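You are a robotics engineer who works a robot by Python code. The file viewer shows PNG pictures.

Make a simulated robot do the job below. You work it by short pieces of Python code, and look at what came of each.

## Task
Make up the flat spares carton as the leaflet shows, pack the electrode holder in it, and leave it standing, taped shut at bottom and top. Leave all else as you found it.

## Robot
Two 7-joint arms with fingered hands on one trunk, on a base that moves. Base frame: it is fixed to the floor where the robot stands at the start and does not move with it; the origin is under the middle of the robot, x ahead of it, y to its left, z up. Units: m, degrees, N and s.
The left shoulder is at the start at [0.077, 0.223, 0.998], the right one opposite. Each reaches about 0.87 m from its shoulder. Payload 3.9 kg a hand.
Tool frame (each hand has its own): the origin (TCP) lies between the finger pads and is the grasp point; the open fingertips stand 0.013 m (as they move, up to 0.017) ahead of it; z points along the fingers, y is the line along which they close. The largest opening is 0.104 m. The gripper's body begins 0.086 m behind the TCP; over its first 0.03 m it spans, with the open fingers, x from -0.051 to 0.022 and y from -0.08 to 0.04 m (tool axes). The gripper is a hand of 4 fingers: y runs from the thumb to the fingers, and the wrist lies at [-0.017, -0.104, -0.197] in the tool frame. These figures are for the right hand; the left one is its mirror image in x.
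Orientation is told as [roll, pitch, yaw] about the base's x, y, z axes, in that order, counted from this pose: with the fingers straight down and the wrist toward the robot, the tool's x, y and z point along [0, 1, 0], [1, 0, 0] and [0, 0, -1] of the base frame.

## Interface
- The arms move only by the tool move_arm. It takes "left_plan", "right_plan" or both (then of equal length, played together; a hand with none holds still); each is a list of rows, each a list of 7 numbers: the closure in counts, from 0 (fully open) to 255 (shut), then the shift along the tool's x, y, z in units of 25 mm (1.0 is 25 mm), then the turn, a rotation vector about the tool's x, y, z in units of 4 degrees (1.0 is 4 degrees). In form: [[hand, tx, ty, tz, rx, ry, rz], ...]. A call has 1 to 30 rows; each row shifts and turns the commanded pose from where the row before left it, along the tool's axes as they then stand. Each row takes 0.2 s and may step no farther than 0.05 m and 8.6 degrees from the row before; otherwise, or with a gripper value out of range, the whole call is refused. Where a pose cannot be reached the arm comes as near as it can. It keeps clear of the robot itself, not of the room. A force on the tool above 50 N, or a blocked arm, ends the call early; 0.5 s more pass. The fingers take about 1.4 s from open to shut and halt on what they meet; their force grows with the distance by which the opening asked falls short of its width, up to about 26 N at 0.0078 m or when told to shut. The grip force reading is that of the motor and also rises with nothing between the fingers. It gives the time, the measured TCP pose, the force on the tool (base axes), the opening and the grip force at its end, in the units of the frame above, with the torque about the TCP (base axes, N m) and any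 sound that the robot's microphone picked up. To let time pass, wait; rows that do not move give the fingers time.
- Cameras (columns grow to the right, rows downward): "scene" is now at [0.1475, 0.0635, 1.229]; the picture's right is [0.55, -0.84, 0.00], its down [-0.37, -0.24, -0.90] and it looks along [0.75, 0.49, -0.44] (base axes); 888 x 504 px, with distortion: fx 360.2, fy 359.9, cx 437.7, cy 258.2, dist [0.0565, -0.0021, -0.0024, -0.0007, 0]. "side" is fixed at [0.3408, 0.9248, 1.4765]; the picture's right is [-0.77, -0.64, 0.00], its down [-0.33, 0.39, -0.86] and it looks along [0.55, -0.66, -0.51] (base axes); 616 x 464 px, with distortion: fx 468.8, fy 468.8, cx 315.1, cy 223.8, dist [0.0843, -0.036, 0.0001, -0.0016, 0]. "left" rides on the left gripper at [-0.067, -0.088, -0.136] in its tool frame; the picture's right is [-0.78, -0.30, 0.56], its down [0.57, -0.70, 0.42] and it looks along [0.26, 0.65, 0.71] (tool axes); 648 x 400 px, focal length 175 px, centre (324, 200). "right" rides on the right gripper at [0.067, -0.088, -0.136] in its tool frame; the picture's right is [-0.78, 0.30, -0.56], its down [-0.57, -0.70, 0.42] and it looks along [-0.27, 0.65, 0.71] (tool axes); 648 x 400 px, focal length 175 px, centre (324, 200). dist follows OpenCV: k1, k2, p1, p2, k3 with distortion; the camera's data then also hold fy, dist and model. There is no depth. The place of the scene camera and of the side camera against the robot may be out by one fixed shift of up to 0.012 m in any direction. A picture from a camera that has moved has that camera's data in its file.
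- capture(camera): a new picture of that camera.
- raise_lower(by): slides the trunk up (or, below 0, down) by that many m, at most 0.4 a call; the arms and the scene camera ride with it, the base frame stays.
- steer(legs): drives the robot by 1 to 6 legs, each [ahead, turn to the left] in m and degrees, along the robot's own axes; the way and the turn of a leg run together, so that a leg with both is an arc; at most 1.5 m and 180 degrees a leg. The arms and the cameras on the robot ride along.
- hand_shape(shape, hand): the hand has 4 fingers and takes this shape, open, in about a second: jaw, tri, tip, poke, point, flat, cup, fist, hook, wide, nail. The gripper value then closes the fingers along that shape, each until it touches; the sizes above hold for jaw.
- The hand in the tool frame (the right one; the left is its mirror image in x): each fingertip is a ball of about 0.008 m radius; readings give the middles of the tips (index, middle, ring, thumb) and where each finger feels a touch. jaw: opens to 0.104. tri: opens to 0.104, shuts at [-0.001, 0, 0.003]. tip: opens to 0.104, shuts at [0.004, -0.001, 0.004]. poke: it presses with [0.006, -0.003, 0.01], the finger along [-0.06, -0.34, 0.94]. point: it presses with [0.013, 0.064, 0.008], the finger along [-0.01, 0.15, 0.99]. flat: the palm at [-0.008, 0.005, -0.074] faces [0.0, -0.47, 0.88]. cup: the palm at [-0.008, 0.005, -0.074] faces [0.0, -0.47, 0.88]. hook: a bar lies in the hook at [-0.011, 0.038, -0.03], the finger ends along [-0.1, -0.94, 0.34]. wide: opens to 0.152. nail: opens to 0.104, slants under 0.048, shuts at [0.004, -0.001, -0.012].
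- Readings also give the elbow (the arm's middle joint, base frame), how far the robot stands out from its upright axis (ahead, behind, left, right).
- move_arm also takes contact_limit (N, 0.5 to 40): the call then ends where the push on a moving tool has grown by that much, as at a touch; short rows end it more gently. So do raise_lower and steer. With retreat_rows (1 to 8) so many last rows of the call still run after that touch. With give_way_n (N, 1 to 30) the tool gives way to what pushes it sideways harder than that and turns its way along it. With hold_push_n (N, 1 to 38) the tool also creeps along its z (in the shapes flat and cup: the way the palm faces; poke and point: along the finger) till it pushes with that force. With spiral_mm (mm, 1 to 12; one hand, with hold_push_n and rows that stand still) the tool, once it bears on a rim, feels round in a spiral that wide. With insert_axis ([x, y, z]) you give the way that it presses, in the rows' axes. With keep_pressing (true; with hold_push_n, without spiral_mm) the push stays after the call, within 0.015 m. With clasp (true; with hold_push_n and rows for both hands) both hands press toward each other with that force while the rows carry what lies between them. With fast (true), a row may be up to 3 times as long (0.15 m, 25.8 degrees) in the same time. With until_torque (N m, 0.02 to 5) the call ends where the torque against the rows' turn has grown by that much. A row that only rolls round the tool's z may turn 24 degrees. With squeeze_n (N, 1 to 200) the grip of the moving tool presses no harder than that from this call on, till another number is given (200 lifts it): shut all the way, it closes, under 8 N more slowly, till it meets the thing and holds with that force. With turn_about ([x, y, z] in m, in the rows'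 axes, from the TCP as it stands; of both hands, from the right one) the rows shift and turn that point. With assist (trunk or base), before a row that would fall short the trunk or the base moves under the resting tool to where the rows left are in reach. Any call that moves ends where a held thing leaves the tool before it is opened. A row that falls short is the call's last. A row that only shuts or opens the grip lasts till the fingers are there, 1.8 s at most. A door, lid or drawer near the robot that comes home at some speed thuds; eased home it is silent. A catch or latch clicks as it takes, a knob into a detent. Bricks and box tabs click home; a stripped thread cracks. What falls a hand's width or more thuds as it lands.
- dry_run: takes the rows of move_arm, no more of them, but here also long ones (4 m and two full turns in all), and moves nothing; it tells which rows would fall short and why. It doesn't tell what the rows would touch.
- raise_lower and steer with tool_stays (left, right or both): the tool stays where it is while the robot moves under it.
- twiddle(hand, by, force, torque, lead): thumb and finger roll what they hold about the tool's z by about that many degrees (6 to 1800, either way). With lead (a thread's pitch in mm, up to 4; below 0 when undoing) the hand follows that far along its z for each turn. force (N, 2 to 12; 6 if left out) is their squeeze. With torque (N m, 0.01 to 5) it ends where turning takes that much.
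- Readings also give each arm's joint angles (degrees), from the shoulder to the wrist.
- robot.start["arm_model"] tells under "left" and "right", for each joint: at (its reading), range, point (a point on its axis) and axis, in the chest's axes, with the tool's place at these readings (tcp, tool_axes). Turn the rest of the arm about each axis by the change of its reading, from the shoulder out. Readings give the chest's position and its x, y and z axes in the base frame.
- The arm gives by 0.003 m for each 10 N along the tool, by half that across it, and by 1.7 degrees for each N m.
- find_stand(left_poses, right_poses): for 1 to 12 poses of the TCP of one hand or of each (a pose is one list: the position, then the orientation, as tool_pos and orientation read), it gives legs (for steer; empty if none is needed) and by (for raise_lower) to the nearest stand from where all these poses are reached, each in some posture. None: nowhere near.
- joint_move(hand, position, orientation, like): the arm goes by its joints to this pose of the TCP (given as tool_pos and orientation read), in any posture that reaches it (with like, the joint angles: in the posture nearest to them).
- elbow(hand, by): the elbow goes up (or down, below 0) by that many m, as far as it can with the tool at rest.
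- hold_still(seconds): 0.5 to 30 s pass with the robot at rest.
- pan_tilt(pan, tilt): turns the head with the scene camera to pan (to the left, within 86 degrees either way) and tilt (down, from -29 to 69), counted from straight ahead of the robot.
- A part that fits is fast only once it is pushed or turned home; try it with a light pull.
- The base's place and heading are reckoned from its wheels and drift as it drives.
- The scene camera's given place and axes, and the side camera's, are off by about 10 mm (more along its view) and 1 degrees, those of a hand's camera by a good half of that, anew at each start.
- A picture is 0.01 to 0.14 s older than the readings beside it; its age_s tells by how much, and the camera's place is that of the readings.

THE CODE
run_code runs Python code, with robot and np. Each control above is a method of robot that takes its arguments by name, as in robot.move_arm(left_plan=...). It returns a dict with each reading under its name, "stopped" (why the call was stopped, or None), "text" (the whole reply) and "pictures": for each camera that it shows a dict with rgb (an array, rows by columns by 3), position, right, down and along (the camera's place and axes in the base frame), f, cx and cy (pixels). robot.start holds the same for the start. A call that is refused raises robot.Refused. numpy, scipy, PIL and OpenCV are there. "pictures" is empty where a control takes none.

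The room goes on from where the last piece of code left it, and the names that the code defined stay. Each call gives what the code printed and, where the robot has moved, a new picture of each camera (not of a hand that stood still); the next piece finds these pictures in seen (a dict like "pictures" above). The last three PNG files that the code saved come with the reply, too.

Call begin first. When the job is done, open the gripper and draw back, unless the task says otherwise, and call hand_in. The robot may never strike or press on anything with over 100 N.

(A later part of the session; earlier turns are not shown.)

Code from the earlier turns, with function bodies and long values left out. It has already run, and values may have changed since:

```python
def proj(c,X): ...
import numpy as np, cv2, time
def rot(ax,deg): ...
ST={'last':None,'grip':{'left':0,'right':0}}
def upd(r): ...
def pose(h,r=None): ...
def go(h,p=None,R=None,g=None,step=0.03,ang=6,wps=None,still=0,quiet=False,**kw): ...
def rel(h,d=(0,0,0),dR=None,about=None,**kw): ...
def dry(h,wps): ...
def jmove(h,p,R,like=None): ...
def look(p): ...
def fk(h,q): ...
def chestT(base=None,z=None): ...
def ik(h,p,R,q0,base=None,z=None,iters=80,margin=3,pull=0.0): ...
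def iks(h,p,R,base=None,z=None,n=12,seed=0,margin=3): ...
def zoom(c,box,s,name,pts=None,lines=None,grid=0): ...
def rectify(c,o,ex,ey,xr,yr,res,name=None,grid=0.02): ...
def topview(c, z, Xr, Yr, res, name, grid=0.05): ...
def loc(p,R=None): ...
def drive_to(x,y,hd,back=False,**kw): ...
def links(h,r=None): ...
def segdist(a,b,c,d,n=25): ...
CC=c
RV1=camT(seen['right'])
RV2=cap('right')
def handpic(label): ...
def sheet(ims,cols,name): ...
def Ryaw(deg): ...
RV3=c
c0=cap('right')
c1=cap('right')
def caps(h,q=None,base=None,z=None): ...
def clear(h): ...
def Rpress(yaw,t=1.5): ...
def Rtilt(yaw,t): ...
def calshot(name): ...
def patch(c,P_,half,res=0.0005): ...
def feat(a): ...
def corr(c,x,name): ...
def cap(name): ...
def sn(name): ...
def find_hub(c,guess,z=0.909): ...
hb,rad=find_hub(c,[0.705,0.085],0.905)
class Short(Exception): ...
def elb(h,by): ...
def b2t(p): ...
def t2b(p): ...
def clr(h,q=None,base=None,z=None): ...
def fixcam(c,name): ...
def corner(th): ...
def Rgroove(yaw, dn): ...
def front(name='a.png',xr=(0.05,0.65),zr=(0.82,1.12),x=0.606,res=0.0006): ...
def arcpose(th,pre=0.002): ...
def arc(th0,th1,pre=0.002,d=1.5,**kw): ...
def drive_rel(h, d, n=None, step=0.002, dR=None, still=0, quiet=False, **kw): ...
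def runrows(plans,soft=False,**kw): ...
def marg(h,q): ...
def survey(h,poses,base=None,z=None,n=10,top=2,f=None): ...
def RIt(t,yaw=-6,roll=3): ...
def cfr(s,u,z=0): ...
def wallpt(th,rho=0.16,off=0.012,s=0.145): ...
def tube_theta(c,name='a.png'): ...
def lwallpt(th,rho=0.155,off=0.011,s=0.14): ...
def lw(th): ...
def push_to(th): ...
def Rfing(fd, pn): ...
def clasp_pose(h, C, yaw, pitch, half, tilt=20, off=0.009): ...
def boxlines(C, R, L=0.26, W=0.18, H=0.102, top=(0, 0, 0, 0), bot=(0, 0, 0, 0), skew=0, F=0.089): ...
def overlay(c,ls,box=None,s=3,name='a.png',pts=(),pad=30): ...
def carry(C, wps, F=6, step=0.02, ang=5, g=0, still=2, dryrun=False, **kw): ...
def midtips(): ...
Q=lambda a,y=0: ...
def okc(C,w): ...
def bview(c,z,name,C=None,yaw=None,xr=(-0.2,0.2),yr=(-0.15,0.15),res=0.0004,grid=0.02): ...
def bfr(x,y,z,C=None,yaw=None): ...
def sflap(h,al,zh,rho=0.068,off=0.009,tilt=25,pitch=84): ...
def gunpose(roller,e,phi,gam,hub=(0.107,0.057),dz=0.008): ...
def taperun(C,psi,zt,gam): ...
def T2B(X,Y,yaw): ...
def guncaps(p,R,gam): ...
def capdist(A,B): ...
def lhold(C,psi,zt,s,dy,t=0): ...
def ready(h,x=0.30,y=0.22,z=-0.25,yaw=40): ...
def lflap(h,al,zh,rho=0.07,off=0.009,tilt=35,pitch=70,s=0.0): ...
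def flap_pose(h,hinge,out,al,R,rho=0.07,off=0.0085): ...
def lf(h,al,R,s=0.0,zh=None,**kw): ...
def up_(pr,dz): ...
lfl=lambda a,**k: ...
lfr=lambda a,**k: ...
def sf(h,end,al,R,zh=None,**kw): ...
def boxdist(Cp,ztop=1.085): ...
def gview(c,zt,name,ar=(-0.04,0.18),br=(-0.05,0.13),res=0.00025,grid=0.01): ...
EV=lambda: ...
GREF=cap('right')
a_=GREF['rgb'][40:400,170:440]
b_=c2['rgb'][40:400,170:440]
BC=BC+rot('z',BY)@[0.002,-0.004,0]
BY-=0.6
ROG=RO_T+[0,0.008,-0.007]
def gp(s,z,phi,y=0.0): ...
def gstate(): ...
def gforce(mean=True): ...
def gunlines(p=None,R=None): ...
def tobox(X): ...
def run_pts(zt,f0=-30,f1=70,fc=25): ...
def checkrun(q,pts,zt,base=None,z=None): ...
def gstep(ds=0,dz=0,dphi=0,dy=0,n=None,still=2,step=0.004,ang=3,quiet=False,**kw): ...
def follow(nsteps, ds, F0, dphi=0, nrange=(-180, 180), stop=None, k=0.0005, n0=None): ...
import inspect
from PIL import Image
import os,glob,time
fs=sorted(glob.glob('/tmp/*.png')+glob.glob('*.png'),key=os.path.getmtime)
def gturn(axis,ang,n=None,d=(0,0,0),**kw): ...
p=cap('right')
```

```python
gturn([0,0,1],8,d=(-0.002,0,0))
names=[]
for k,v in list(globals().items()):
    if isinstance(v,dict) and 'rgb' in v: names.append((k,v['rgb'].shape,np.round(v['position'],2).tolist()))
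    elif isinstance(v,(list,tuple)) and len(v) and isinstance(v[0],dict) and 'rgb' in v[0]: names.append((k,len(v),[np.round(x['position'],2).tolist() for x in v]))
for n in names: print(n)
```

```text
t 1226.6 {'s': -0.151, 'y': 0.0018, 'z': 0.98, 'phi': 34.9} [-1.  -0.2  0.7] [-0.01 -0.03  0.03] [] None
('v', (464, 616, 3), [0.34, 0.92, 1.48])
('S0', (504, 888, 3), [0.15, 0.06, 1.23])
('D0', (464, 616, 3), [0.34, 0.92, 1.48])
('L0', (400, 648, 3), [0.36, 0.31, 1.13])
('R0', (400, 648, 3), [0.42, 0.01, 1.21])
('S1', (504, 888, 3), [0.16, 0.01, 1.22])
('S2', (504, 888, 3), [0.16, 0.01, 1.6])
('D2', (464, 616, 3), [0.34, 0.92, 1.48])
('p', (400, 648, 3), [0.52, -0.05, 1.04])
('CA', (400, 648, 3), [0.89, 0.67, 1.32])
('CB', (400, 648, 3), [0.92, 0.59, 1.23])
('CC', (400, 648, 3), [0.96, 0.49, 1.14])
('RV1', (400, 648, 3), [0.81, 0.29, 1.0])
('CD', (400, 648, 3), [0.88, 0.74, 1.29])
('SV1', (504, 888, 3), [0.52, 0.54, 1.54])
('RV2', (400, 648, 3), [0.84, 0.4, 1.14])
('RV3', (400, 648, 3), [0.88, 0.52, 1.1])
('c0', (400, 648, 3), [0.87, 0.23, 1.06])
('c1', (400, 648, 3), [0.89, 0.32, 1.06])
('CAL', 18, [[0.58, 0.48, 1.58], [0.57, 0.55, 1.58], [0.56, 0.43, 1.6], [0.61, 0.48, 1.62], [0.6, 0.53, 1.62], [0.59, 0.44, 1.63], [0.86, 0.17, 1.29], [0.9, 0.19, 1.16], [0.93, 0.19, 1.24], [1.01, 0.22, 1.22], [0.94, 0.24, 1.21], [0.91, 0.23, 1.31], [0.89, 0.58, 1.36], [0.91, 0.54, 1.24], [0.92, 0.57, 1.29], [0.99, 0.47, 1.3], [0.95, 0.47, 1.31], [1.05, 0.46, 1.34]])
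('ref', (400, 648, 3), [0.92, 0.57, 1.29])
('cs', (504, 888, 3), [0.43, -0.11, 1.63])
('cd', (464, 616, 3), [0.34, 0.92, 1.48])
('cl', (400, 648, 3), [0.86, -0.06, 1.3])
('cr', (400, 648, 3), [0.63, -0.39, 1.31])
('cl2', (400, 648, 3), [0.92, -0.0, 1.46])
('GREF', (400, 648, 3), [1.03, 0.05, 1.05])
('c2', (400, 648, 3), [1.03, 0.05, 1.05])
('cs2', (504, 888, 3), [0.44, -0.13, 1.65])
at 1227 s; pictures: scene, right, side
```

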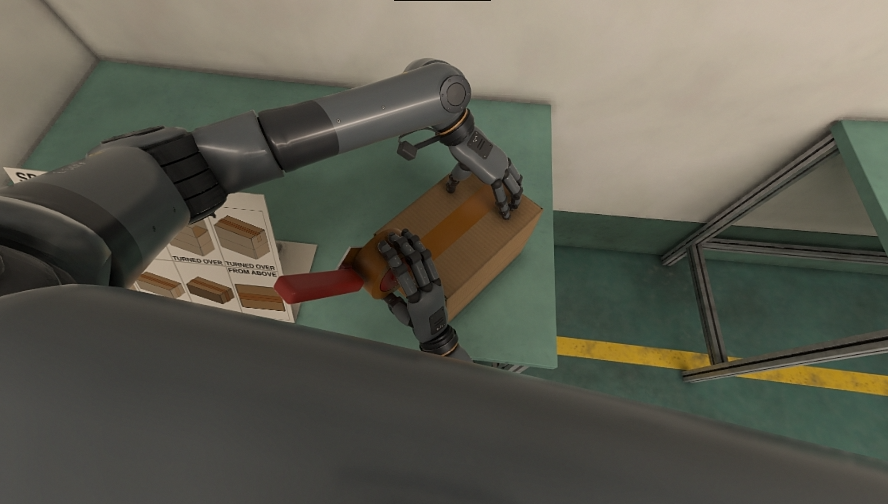

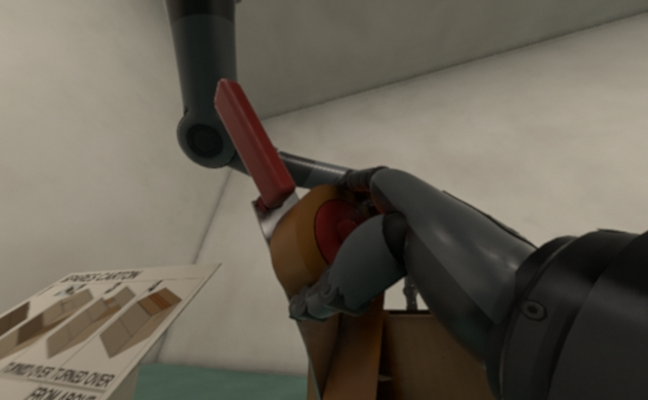

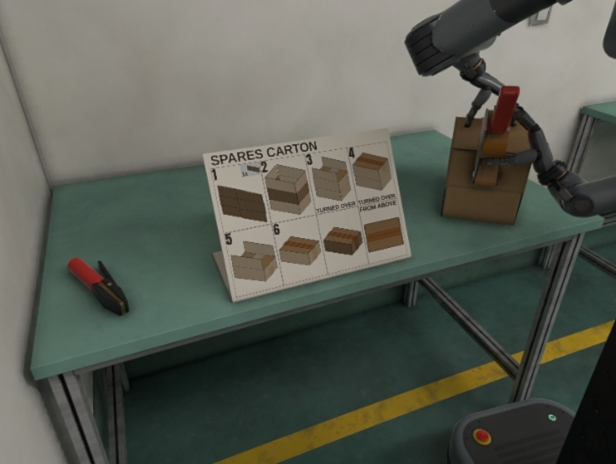

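```python
def up2(a,s=2): return np.array(Image.fromarray(a).resize((a.shape[1]*s,a.shape[0]*s),Image.LANCZOS))
Image.fromarray(np.vstack([np.hstack([CC['rgb'],RV1['rgb']]),np.hstack([RV2['rgb'],RV3['rgb']]),np.hstack([c0['rgb'],c1['rgb']])])).save('/tmp/a.png')
Image.fromarray(up2(GREF['rgb'])).save('/tmp/b.png')
Image.fromarray(up2(CC['rgb'])).save('/tmp/c.png')
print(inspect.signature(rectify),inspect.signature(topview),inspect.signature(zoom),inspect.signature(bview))
```

```text
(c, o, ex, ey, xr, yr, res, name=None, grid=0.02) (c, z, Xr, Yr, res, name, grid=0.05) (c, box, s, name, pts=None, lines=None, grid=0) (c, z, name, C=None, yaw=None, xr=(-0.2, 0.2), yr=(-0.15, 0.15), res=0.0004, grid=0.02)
at 1227 s; pictures: a.png, b.png, c.png
```

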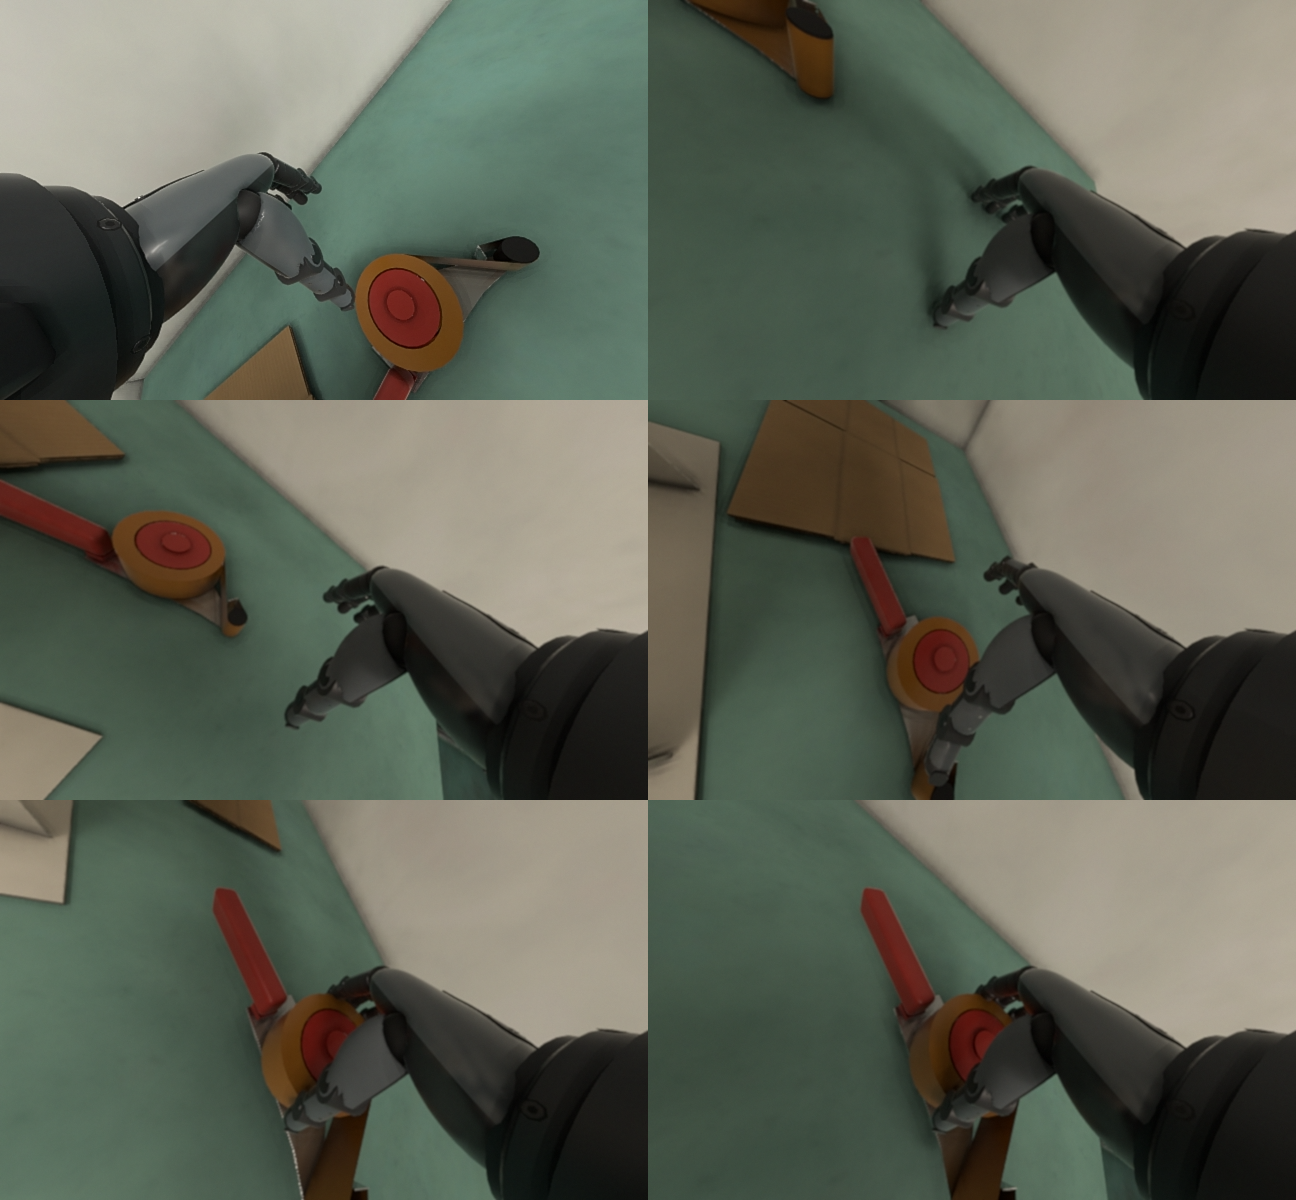

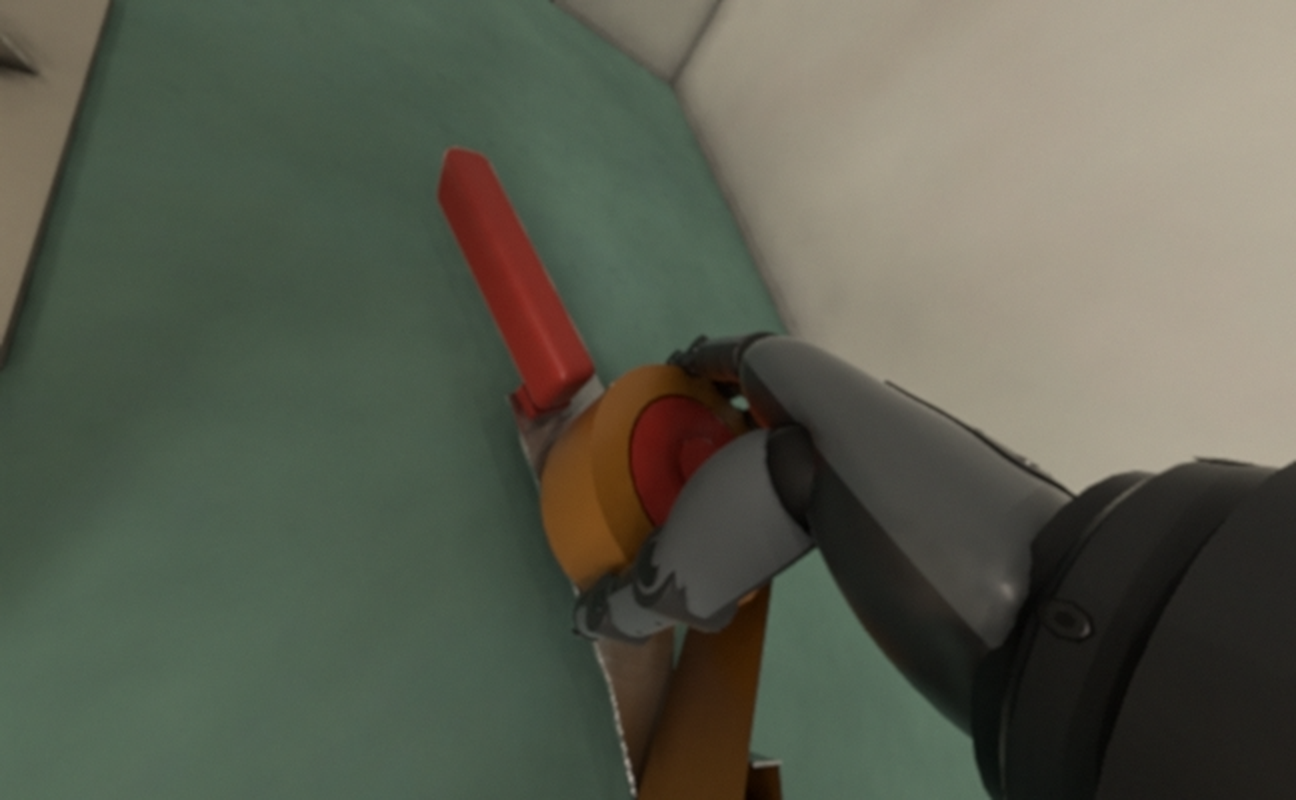

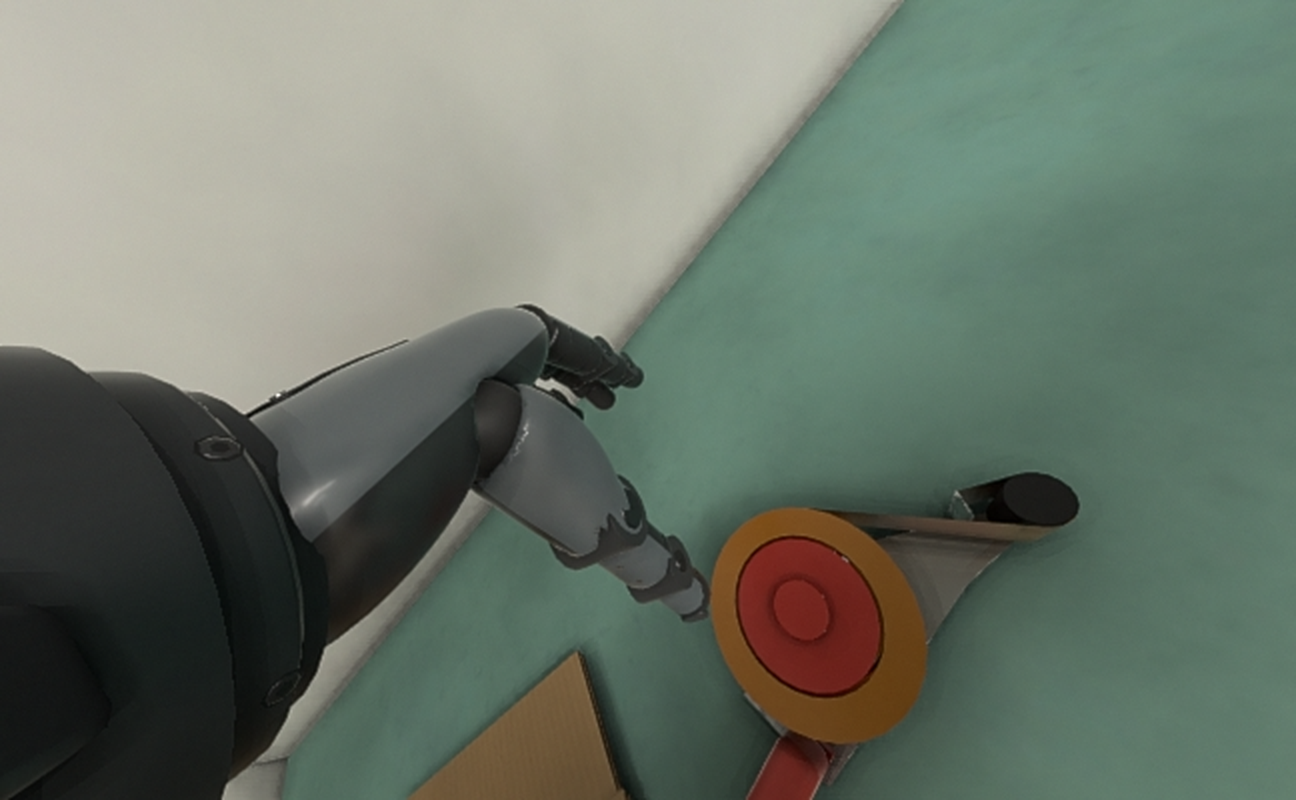

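```python
hb=t2b(0.990,0.530) if True else None
print(hb)
hb=np.array(list(hb)[:2]); 
ang=np.radians(100-28); a_=np.array([np.cos(ang),np.sin(ang),0]); b_=np.array([np.sin(ang),-np.cos(ang),0])
for z,nm in ((0.907,'/tmp/a.png'),(0.854,'/tmp/b.png')):
    o=np.array([hb[0],hb[1],z])-0.107*a_-0.057*b_
    rectify(CC,o,a_,b_,(-0.04,0.2),(-0.04,0.13),0.0002,nm,grid=0.02)
```

```text
Traceback (most recent call last):
  File "code180", line 1, in <module>
    hb=t2b(0.990,0.530) if True else None
       ~~~^^^^^^^^^^^^^
TypeError: t2b() takes 1 positional argument but 2 were given
at 1227 s; pictures: none, as the robot has not moved
```

```python
hb=np.array(t2b(np.array([0.990,0.530,0.9])))[:2]; print(hb)
ang=np.radians(100-28); a_=np.array([np.cos(ang),np.sin(ang),0]); b_=np.array([np.sin(ang),-np.cos(ang),0])
for z,nm in ((0.907,'/tmp/a.png'),(0.854,'/tmp/b.png')):
    o=np.array([hb[0],hb[1],z])-0.107*a_-0.057*b_
    rectify(CC,o,a_,b_,(-0.04,0.2),(-0.04,0.13),0.0002,nm,grid=0.02)
```

```text
[1.1229 0.0032]
at 1227 s; pictures: a.png, b.png
```

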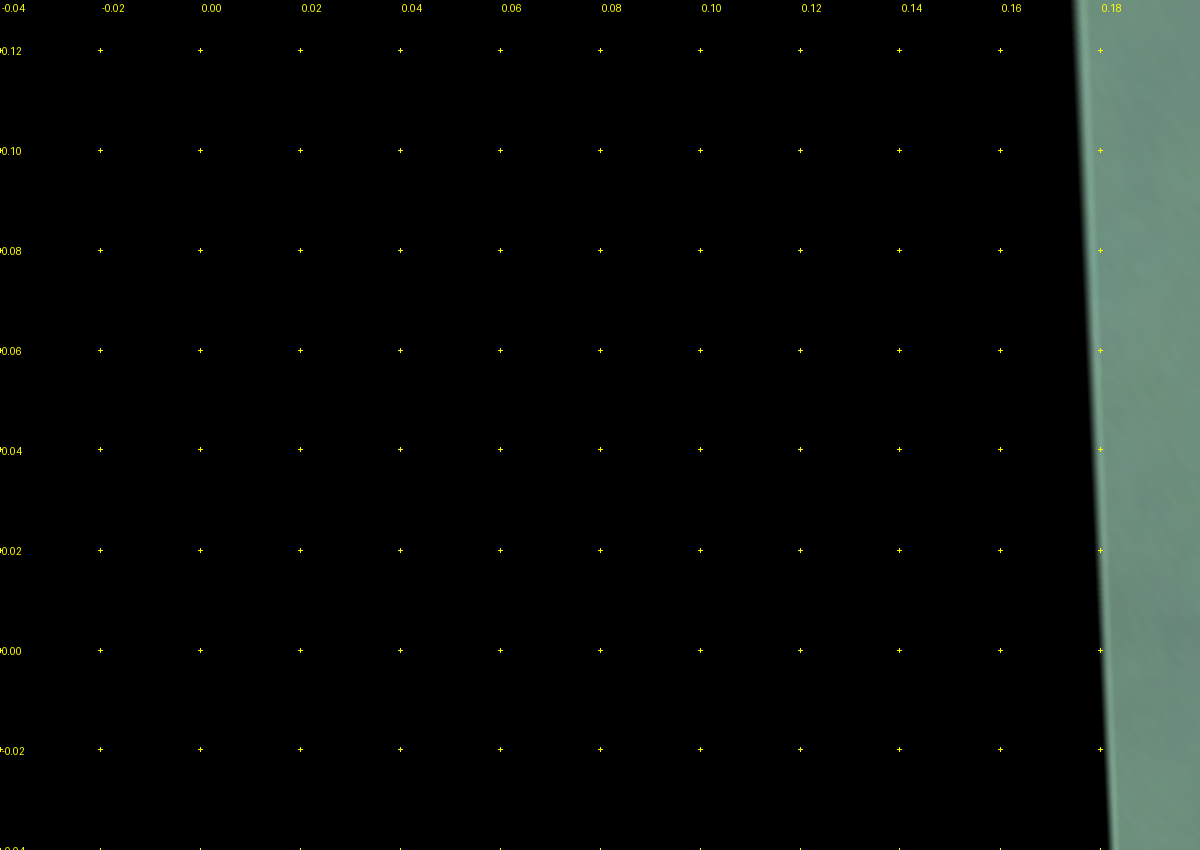

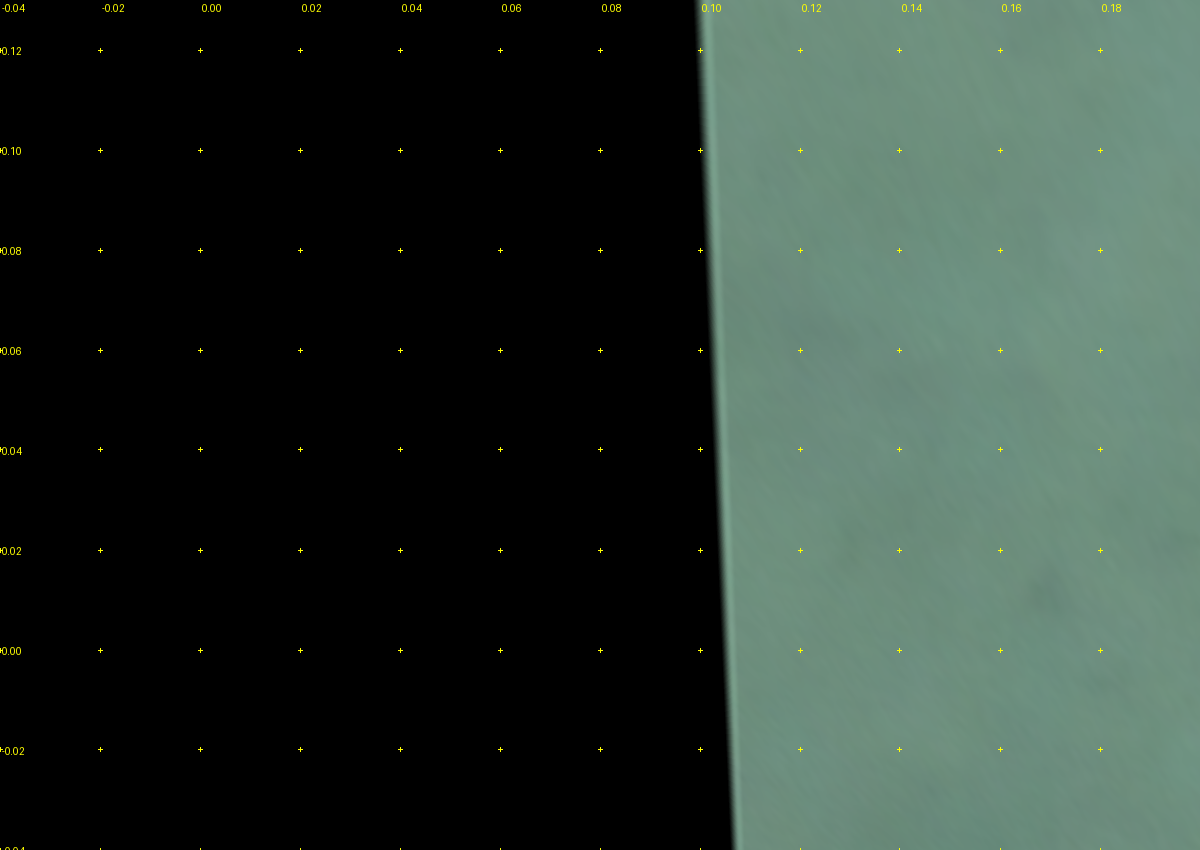

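```python
hb=np.array([0.990,0.530])
ang=np.radians(100); a_=np.array([np.cos(ang),np.sin(ang),0]); b_=np.array([np.sin(ang),-np.cos(ang),0])
for z,nm in ((0.907,'/tmp/a.png'),(0.854,'/tmp/b.png')):
    o=np.array([hb[0],hb[1],z])-0.107*a_-0.057*b_
    rectify(CC,o,a_,b_,(-0.04,0.2),(-0.04,0.13),0.0002,nm,grid=0.02)
```

```text
at 1227 s; pictures: a.png, b.png
```

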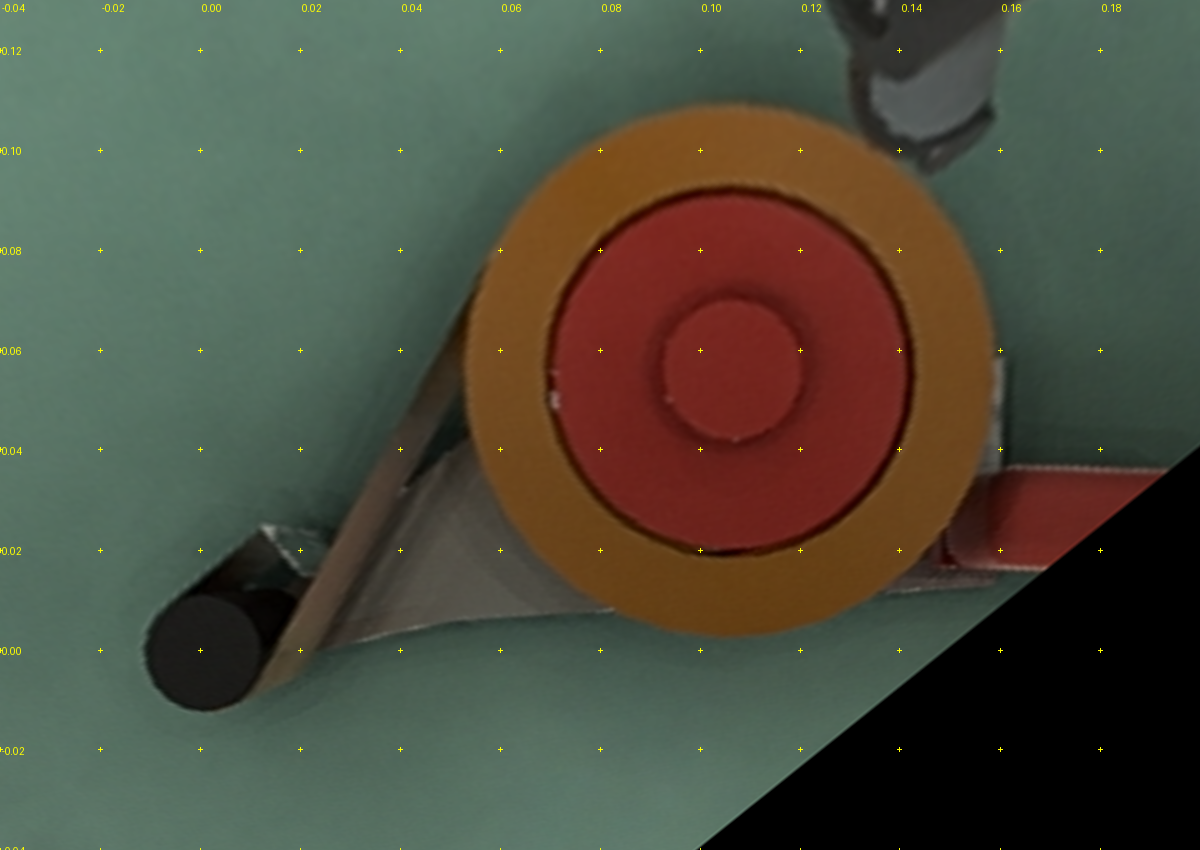

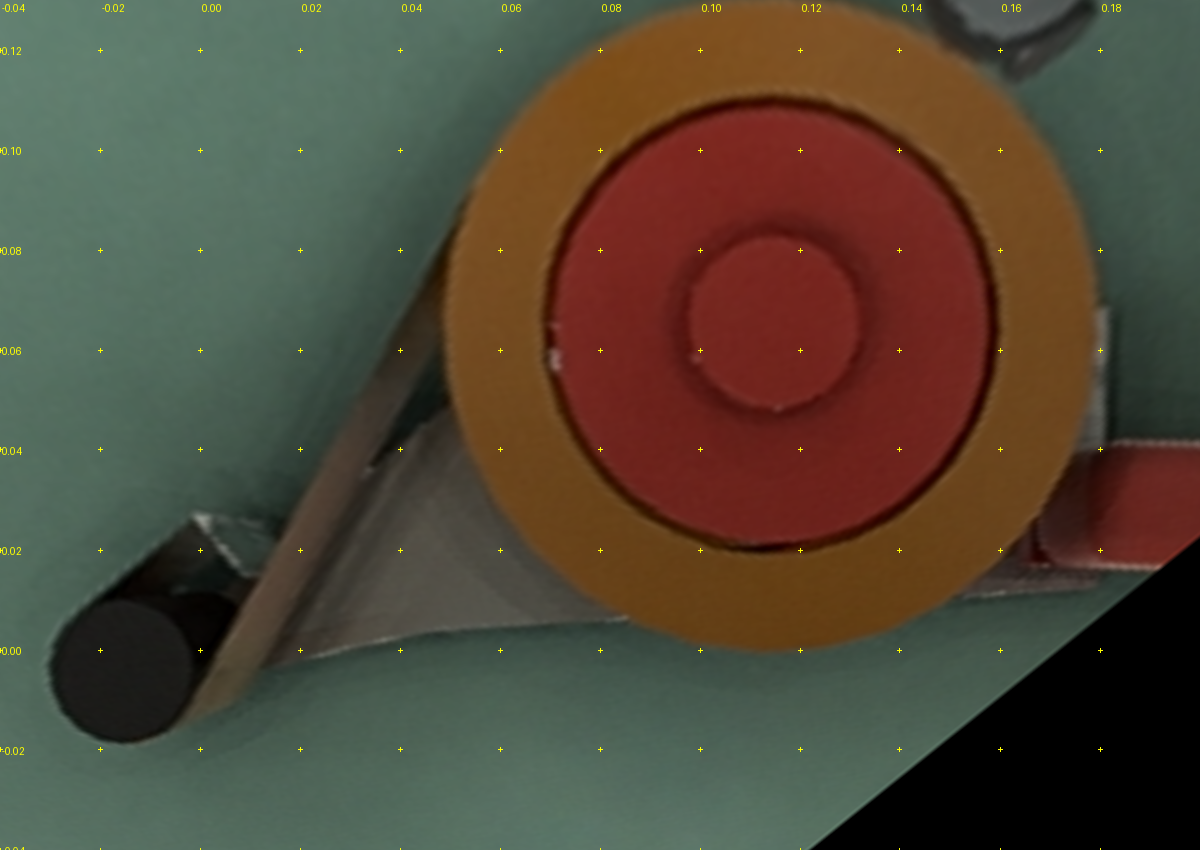

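```python
def gto(s=None,z=None,phi=None,**kw):
    g=gstate(); return gstep(ds=0 if s is None else s-g['s'],dz=0 if z is None else z-g['z'],dphi=0 if phi is None else phi-g['phi'],dy=-0.5*g['y'],**kw)
def tail():
    p=cap('right'); return p['rgb'][384:400,376:392].reshape(-1,3).mean(0).round(0)
print(tail(), GREF['rgb'][384:400,376:392].reshape(-1,3).mean(0).round(0))
gto(s=-0.149,z=0.979,phi=39.5)
for z,ph in ((0.973,40.5),(0.967,42),(0.961,43),(0.955,44.3),(0.950,45.5)):
    r=gto(s=-0.1465,z=z,phi=ph)
    if 'heard' in r['text'] and 'rip' not in r['text'].split('heard')[1][:12]: break
p=cap('right'); Image.fromarray(p['rgb'][200:400,230:530]).resize((1200,800),Image.LANCZOS).save('/tmp/r_z.png')
```

```text
[16.  6.  1.] [37. 25. 12.]
t 1231.0 s -0.1489 y -0.0006 z 0.9795 phi 39.5 F [-0.4  0.  -0. ] T -0.04 L [-1.2 -0.1 15.9] [] 
t 1232.7 s -0.1460 y -0.0003 z 0.9719 phi 40.4 F [-1.2 -0.1  1.1] T 0.04 L [-0.6 -0.1 15.5] [] 
t 1234.5 s -0.1471 y -0.0009 z 0.9680 phi 42.2 F [-0.3 -0.  -0.2] T -0.03 L [-1.2  0.4 15.7] [] 
t 1236.2 s -0.1473 y -0.0002 z 0.9594 phi 43.0 F [-2.4 -0.3  0.9] T 0.01 L [-0.3  0.5 15.1] [] 
t 1237.9 s -0.1455 y 0.0008 z 0.9570 phi 44.2 F [-4.  -0.9  3. ] T -0.03 L [ 0.2  0.9 14.6] [] 
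t 1239.6 s -0.1469 y -0.0006 z 0.9478 phi 45.6 F [-0.  -0.3 -0.1] T -0.02 L [-1.1  0.4 15.8] []
at 1240 s; pictures: scene, right, side, r_z.png
```

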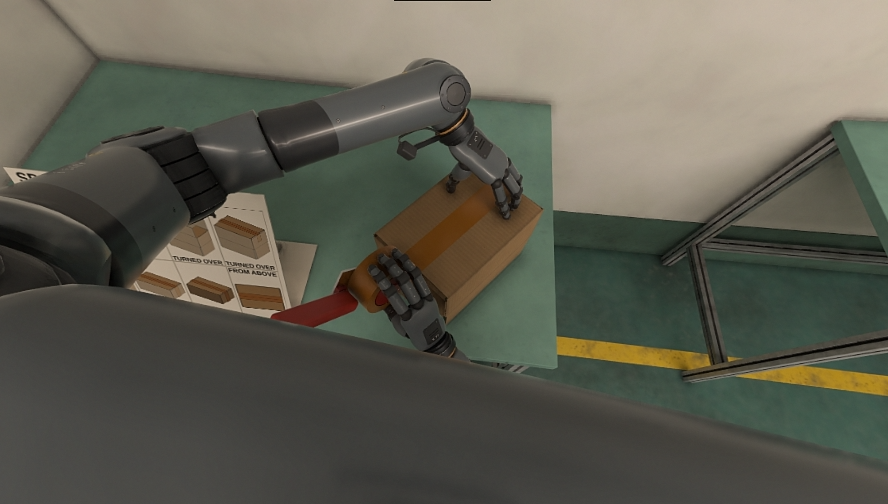

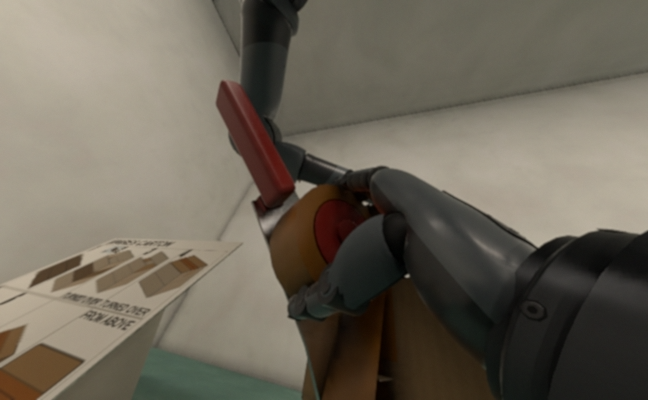

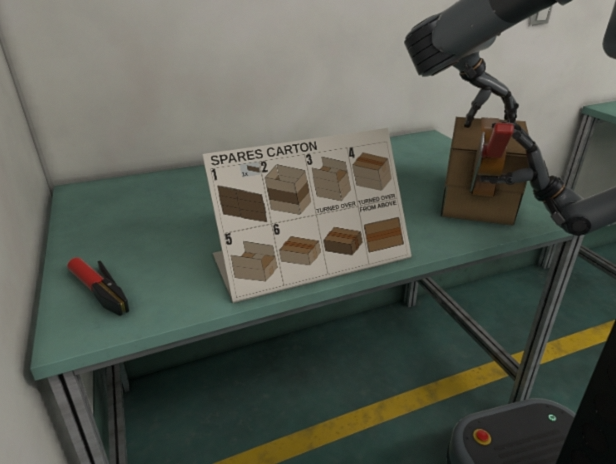

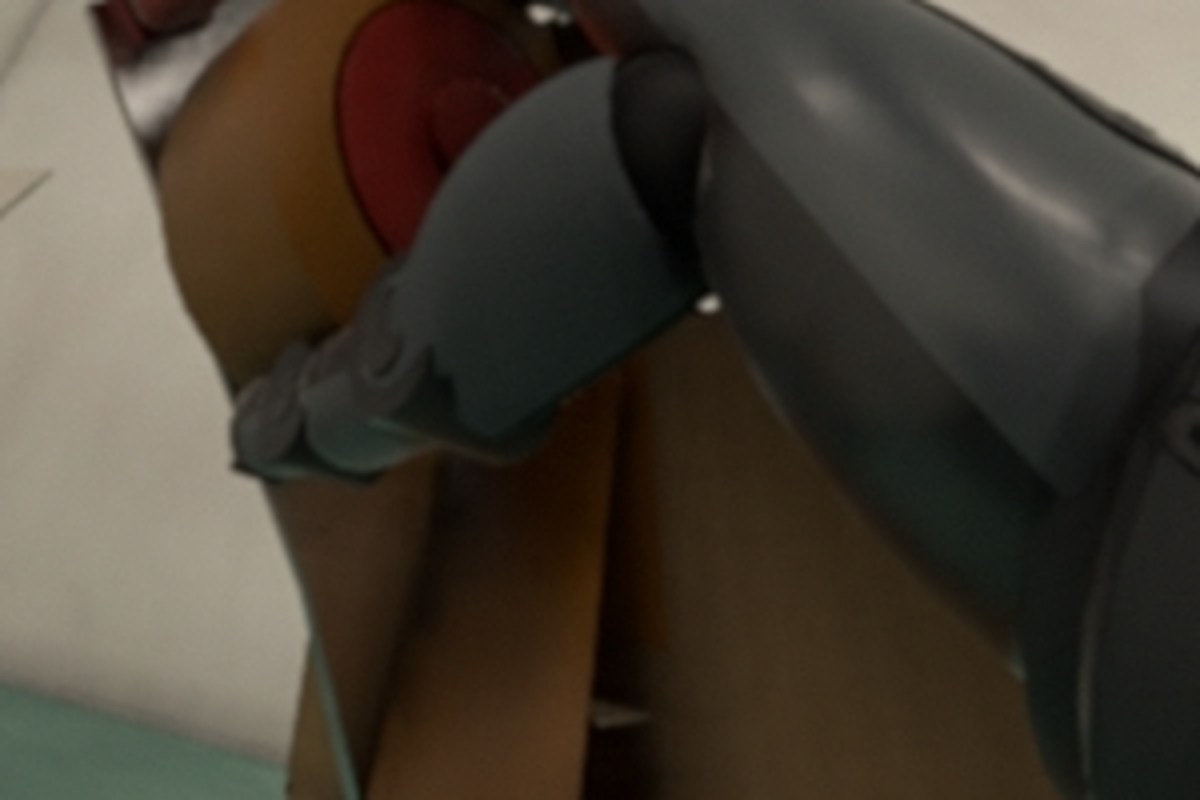

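```python
r=gto(s=-0.165,phi=50)
p=cap('right'); a=p['rgb'][250:400,280:480].astype(float); a=np.clip(255*(a/255)**0.6,0,255).astype(np.uint8)
Image.fromarray(a).resize((1200,900),Image.LANCZOS).save('/tmp/r_z.png')
p=cap('side'); a=p['rgb'][100:230,430:560].astype(float); a=np.clip(255*(a/255)**0.7,0,255).astype(np.uint8)
Image.fromarray(a).resize((910,910),Image.LANCZOS).save('/tmp/side_z.png')
```

```text
t 1244.4 s -0.1656 y 0.0003 z 0.9487 phi 50.0 F [0.  0.1 0.4] T -0.01 L [-1.3  0.  15.7] []
at 1246 s; pictures: scene, right, side, r_z.png, side_z.png
```

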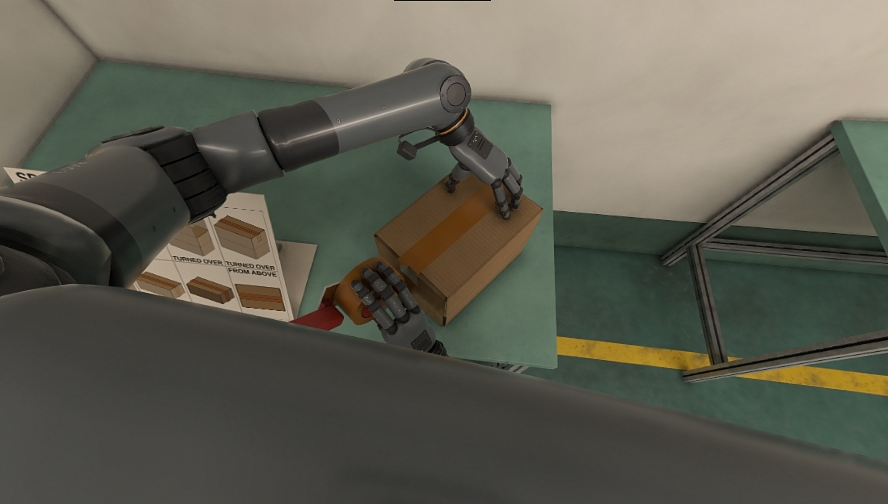

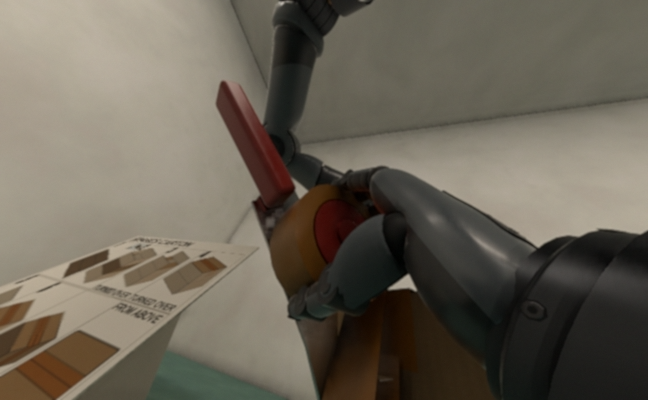

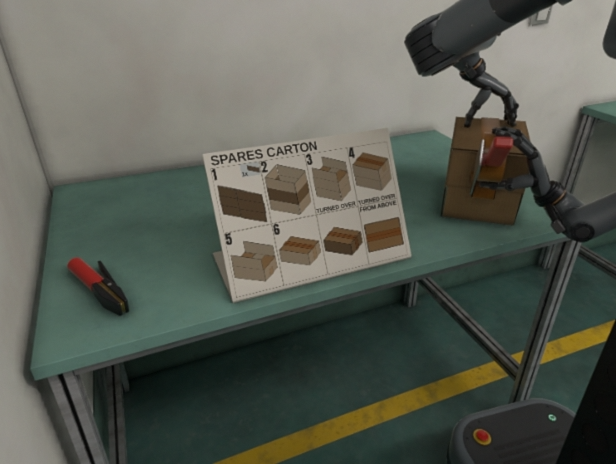

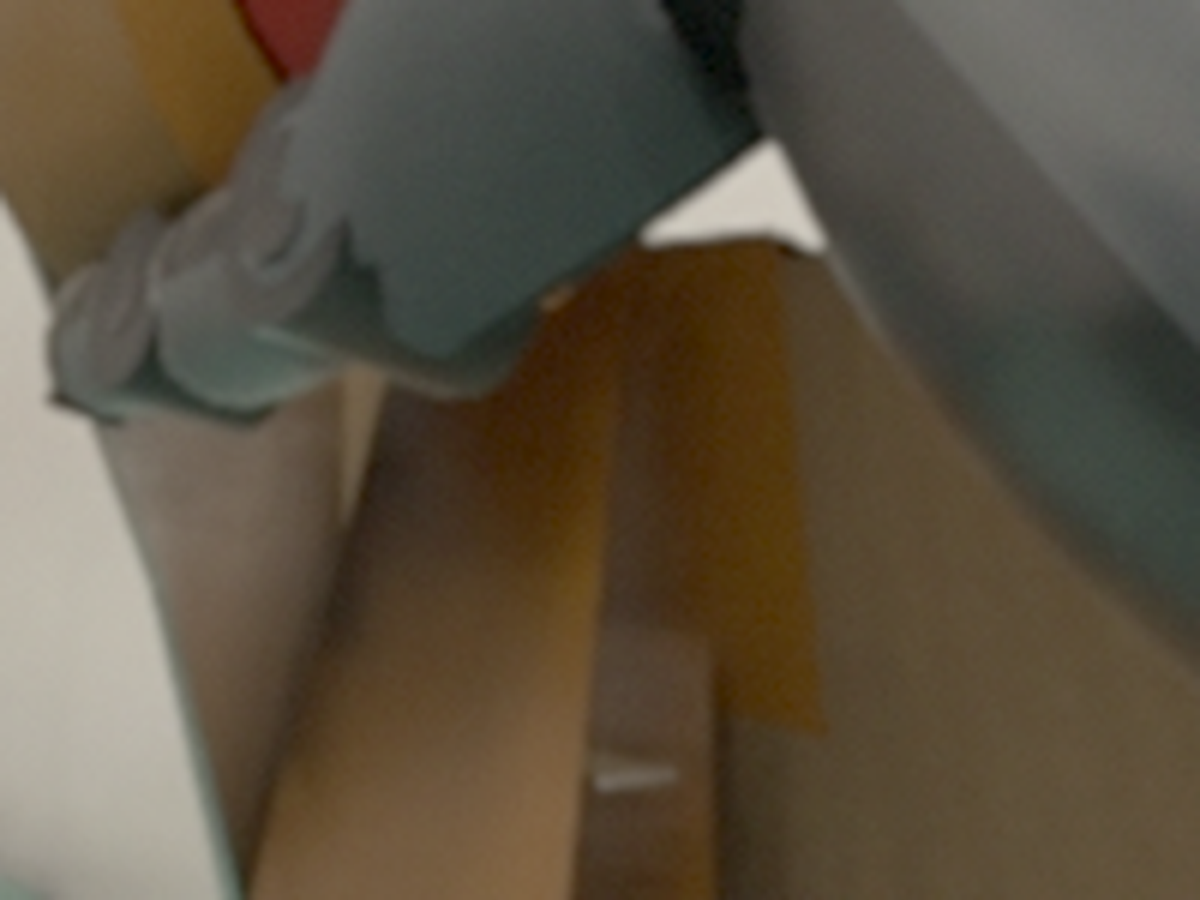

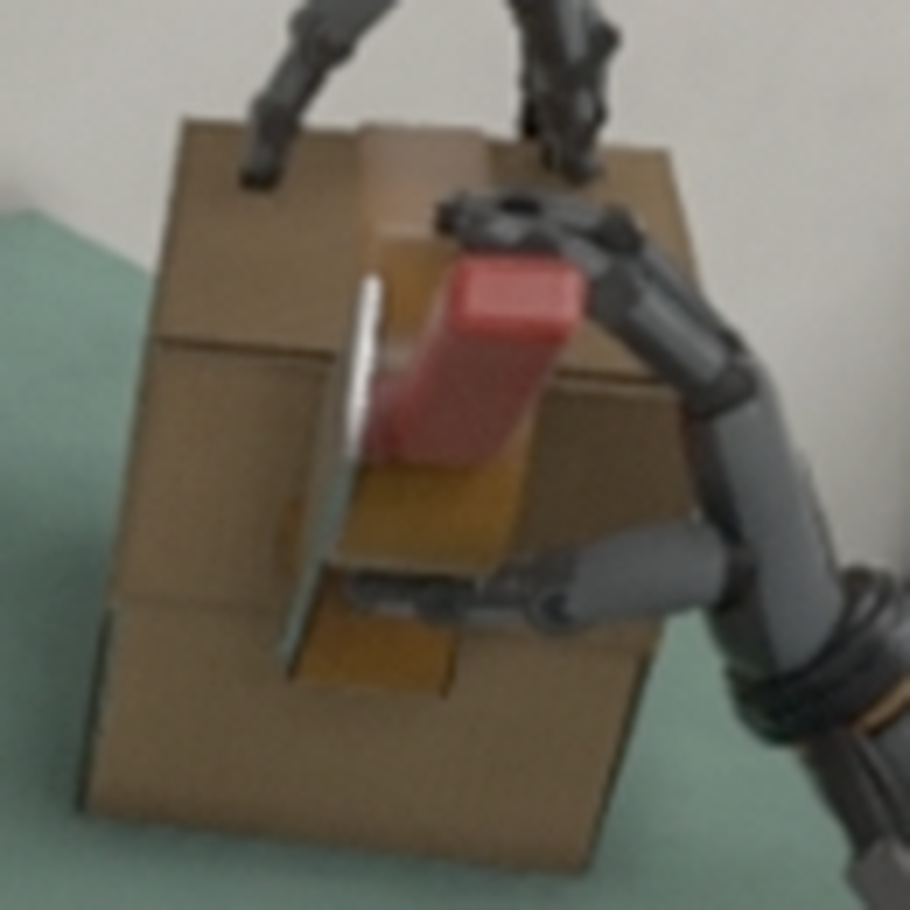

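```python
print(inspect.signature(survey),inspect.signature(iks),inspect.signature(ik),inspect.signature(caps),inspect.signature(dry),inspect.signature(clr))
pl,Rl=pose('left')
for tgt in (bfr(-0.05,0.10,1.075),bfr(-0.04,0.16,1.03)):
    q=ik('left',tgt,Rl,np.array(ST['last']['left_joint angles']))
    print(q, b2t(tgt))
```

```text
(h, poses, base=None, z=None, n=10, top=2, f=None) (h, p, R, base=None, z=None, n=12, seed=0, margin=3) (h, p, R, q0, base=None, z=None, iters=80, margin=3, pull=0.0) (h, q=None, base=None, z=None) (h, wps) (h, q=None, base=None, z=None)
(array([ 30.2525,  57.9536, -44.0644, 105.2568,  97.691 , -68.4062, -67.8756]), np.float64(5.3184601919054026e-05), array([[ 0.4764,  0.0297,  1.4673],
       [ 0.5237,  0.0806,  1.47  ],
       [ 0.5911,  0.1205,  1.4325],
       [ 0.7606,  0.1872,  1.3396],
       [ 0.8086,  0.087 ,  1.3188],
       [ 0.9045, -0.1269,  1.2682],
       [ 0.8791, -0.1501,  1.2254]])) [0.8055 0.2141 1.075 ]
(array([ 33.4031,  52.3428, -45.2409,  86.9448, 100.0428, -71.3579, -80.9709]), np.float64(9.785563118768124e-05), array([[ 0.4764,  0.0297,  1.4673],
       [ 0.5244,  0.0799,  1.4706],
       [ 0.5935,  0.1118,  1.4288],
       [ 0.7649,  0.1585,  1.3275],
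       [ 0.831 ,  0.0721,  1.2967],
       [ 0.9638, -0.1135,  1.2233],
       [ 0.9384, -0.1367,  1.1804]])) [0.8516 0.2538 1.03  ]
at 1246 s; pictures: none, as the robot has not moved
```

```python
PLH,RLH=pose('left')
rel('left',(0,0,0.03),g=0)
go('left',bfr(-0.04,0.16,1.08),RLH,g=0,contact_limit=8)
go('left',bfr(-0.045,0.17,1.0),RLH,g=0,contact_limit=6,still=2)
c=cap('left'); print(tobox(c['position']) if False else rot('z',BY).T@(np.array(c['position'])-[BC[0],BC[1],0]))
print(proj(c,bfr(-0.14,0,0.97)))
Image.fromarray(up2(c['rgb'])).save('/tmp/a.png')
```

```text
L p[ 0.7595 -0.3283  1.0764] z[-0.03 -0.03 -1.  ] y[-0.74 -0.67  0.05] F[-0.6  0.4 -0.5] T[0.01 0.02 0.  ] gap 0.1035 gf 0.2 q[ 42  37 -52  94  88 -66 -56]
  t 1249.8 stopped: None ['right_touch: [[0.0117, 0.0558, -0.0234], [-0.0102, 0.0586, 0.0043], [-0.0319, 0.0548, -0.023], [0.001, -0.0435, -0.0301]]', "left joints allow a turn about the tool's z of: [140.0, -170.0]"]
L p[ 0.8742 -0.1724  1.0796] z[-0.03 -0.03 -1.  ] y[-0.74 -0.67  0.04] F[ 0.7 -0.1 -0.6] T[ 0.02  0.02 -0.01] gap 0.1035 gf 0.0 q[ 34  56 -41  92 102 -75 -77]
  t 1257.8 stopped: None ['right_touch: [[0.0134, 0.0556, -0.0236], [-0.0112, 0.0579, 0.0041], [-0.0313, 0.0538, -0.0223], [0.0009, -0.0442, -0.0299]]', "left joints allow a turn about the tool's z of: [130.0, -180.0]"]
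L p[ 0.8778 -0.1687  0.999 ] z[-0.02 -0.03 -1.  ] y[-0.74 -0.67  0.03] F[-0.3  0.1 -0.1] T[-0.01 -0.01 -0.01] gap 0.1035 gf 0.1 q[ 32  49 -44  81  98 -72 -86]
  t 1261.9 stopped: None ['left_mean force: [-0.28, 0.02, 0.17]', 'right_mean force: [-0.27, -0.07, -4.02]', 'right_touch: [[0.0118, 0.0561, -0.0228], [-0.0104, 0.0585, 0.0045], [-0.0322, 0.054, -0.0221], [0.0019, -0.0434, -0.0299]]', "left joints allow a turn about the tool's z of: [120.0, -140.0]"]
[-0.1399  0.2331  1.1327]
[[392.2189 107.7217]]
at 1262 s; pictures: scene, left, side, a.png
```

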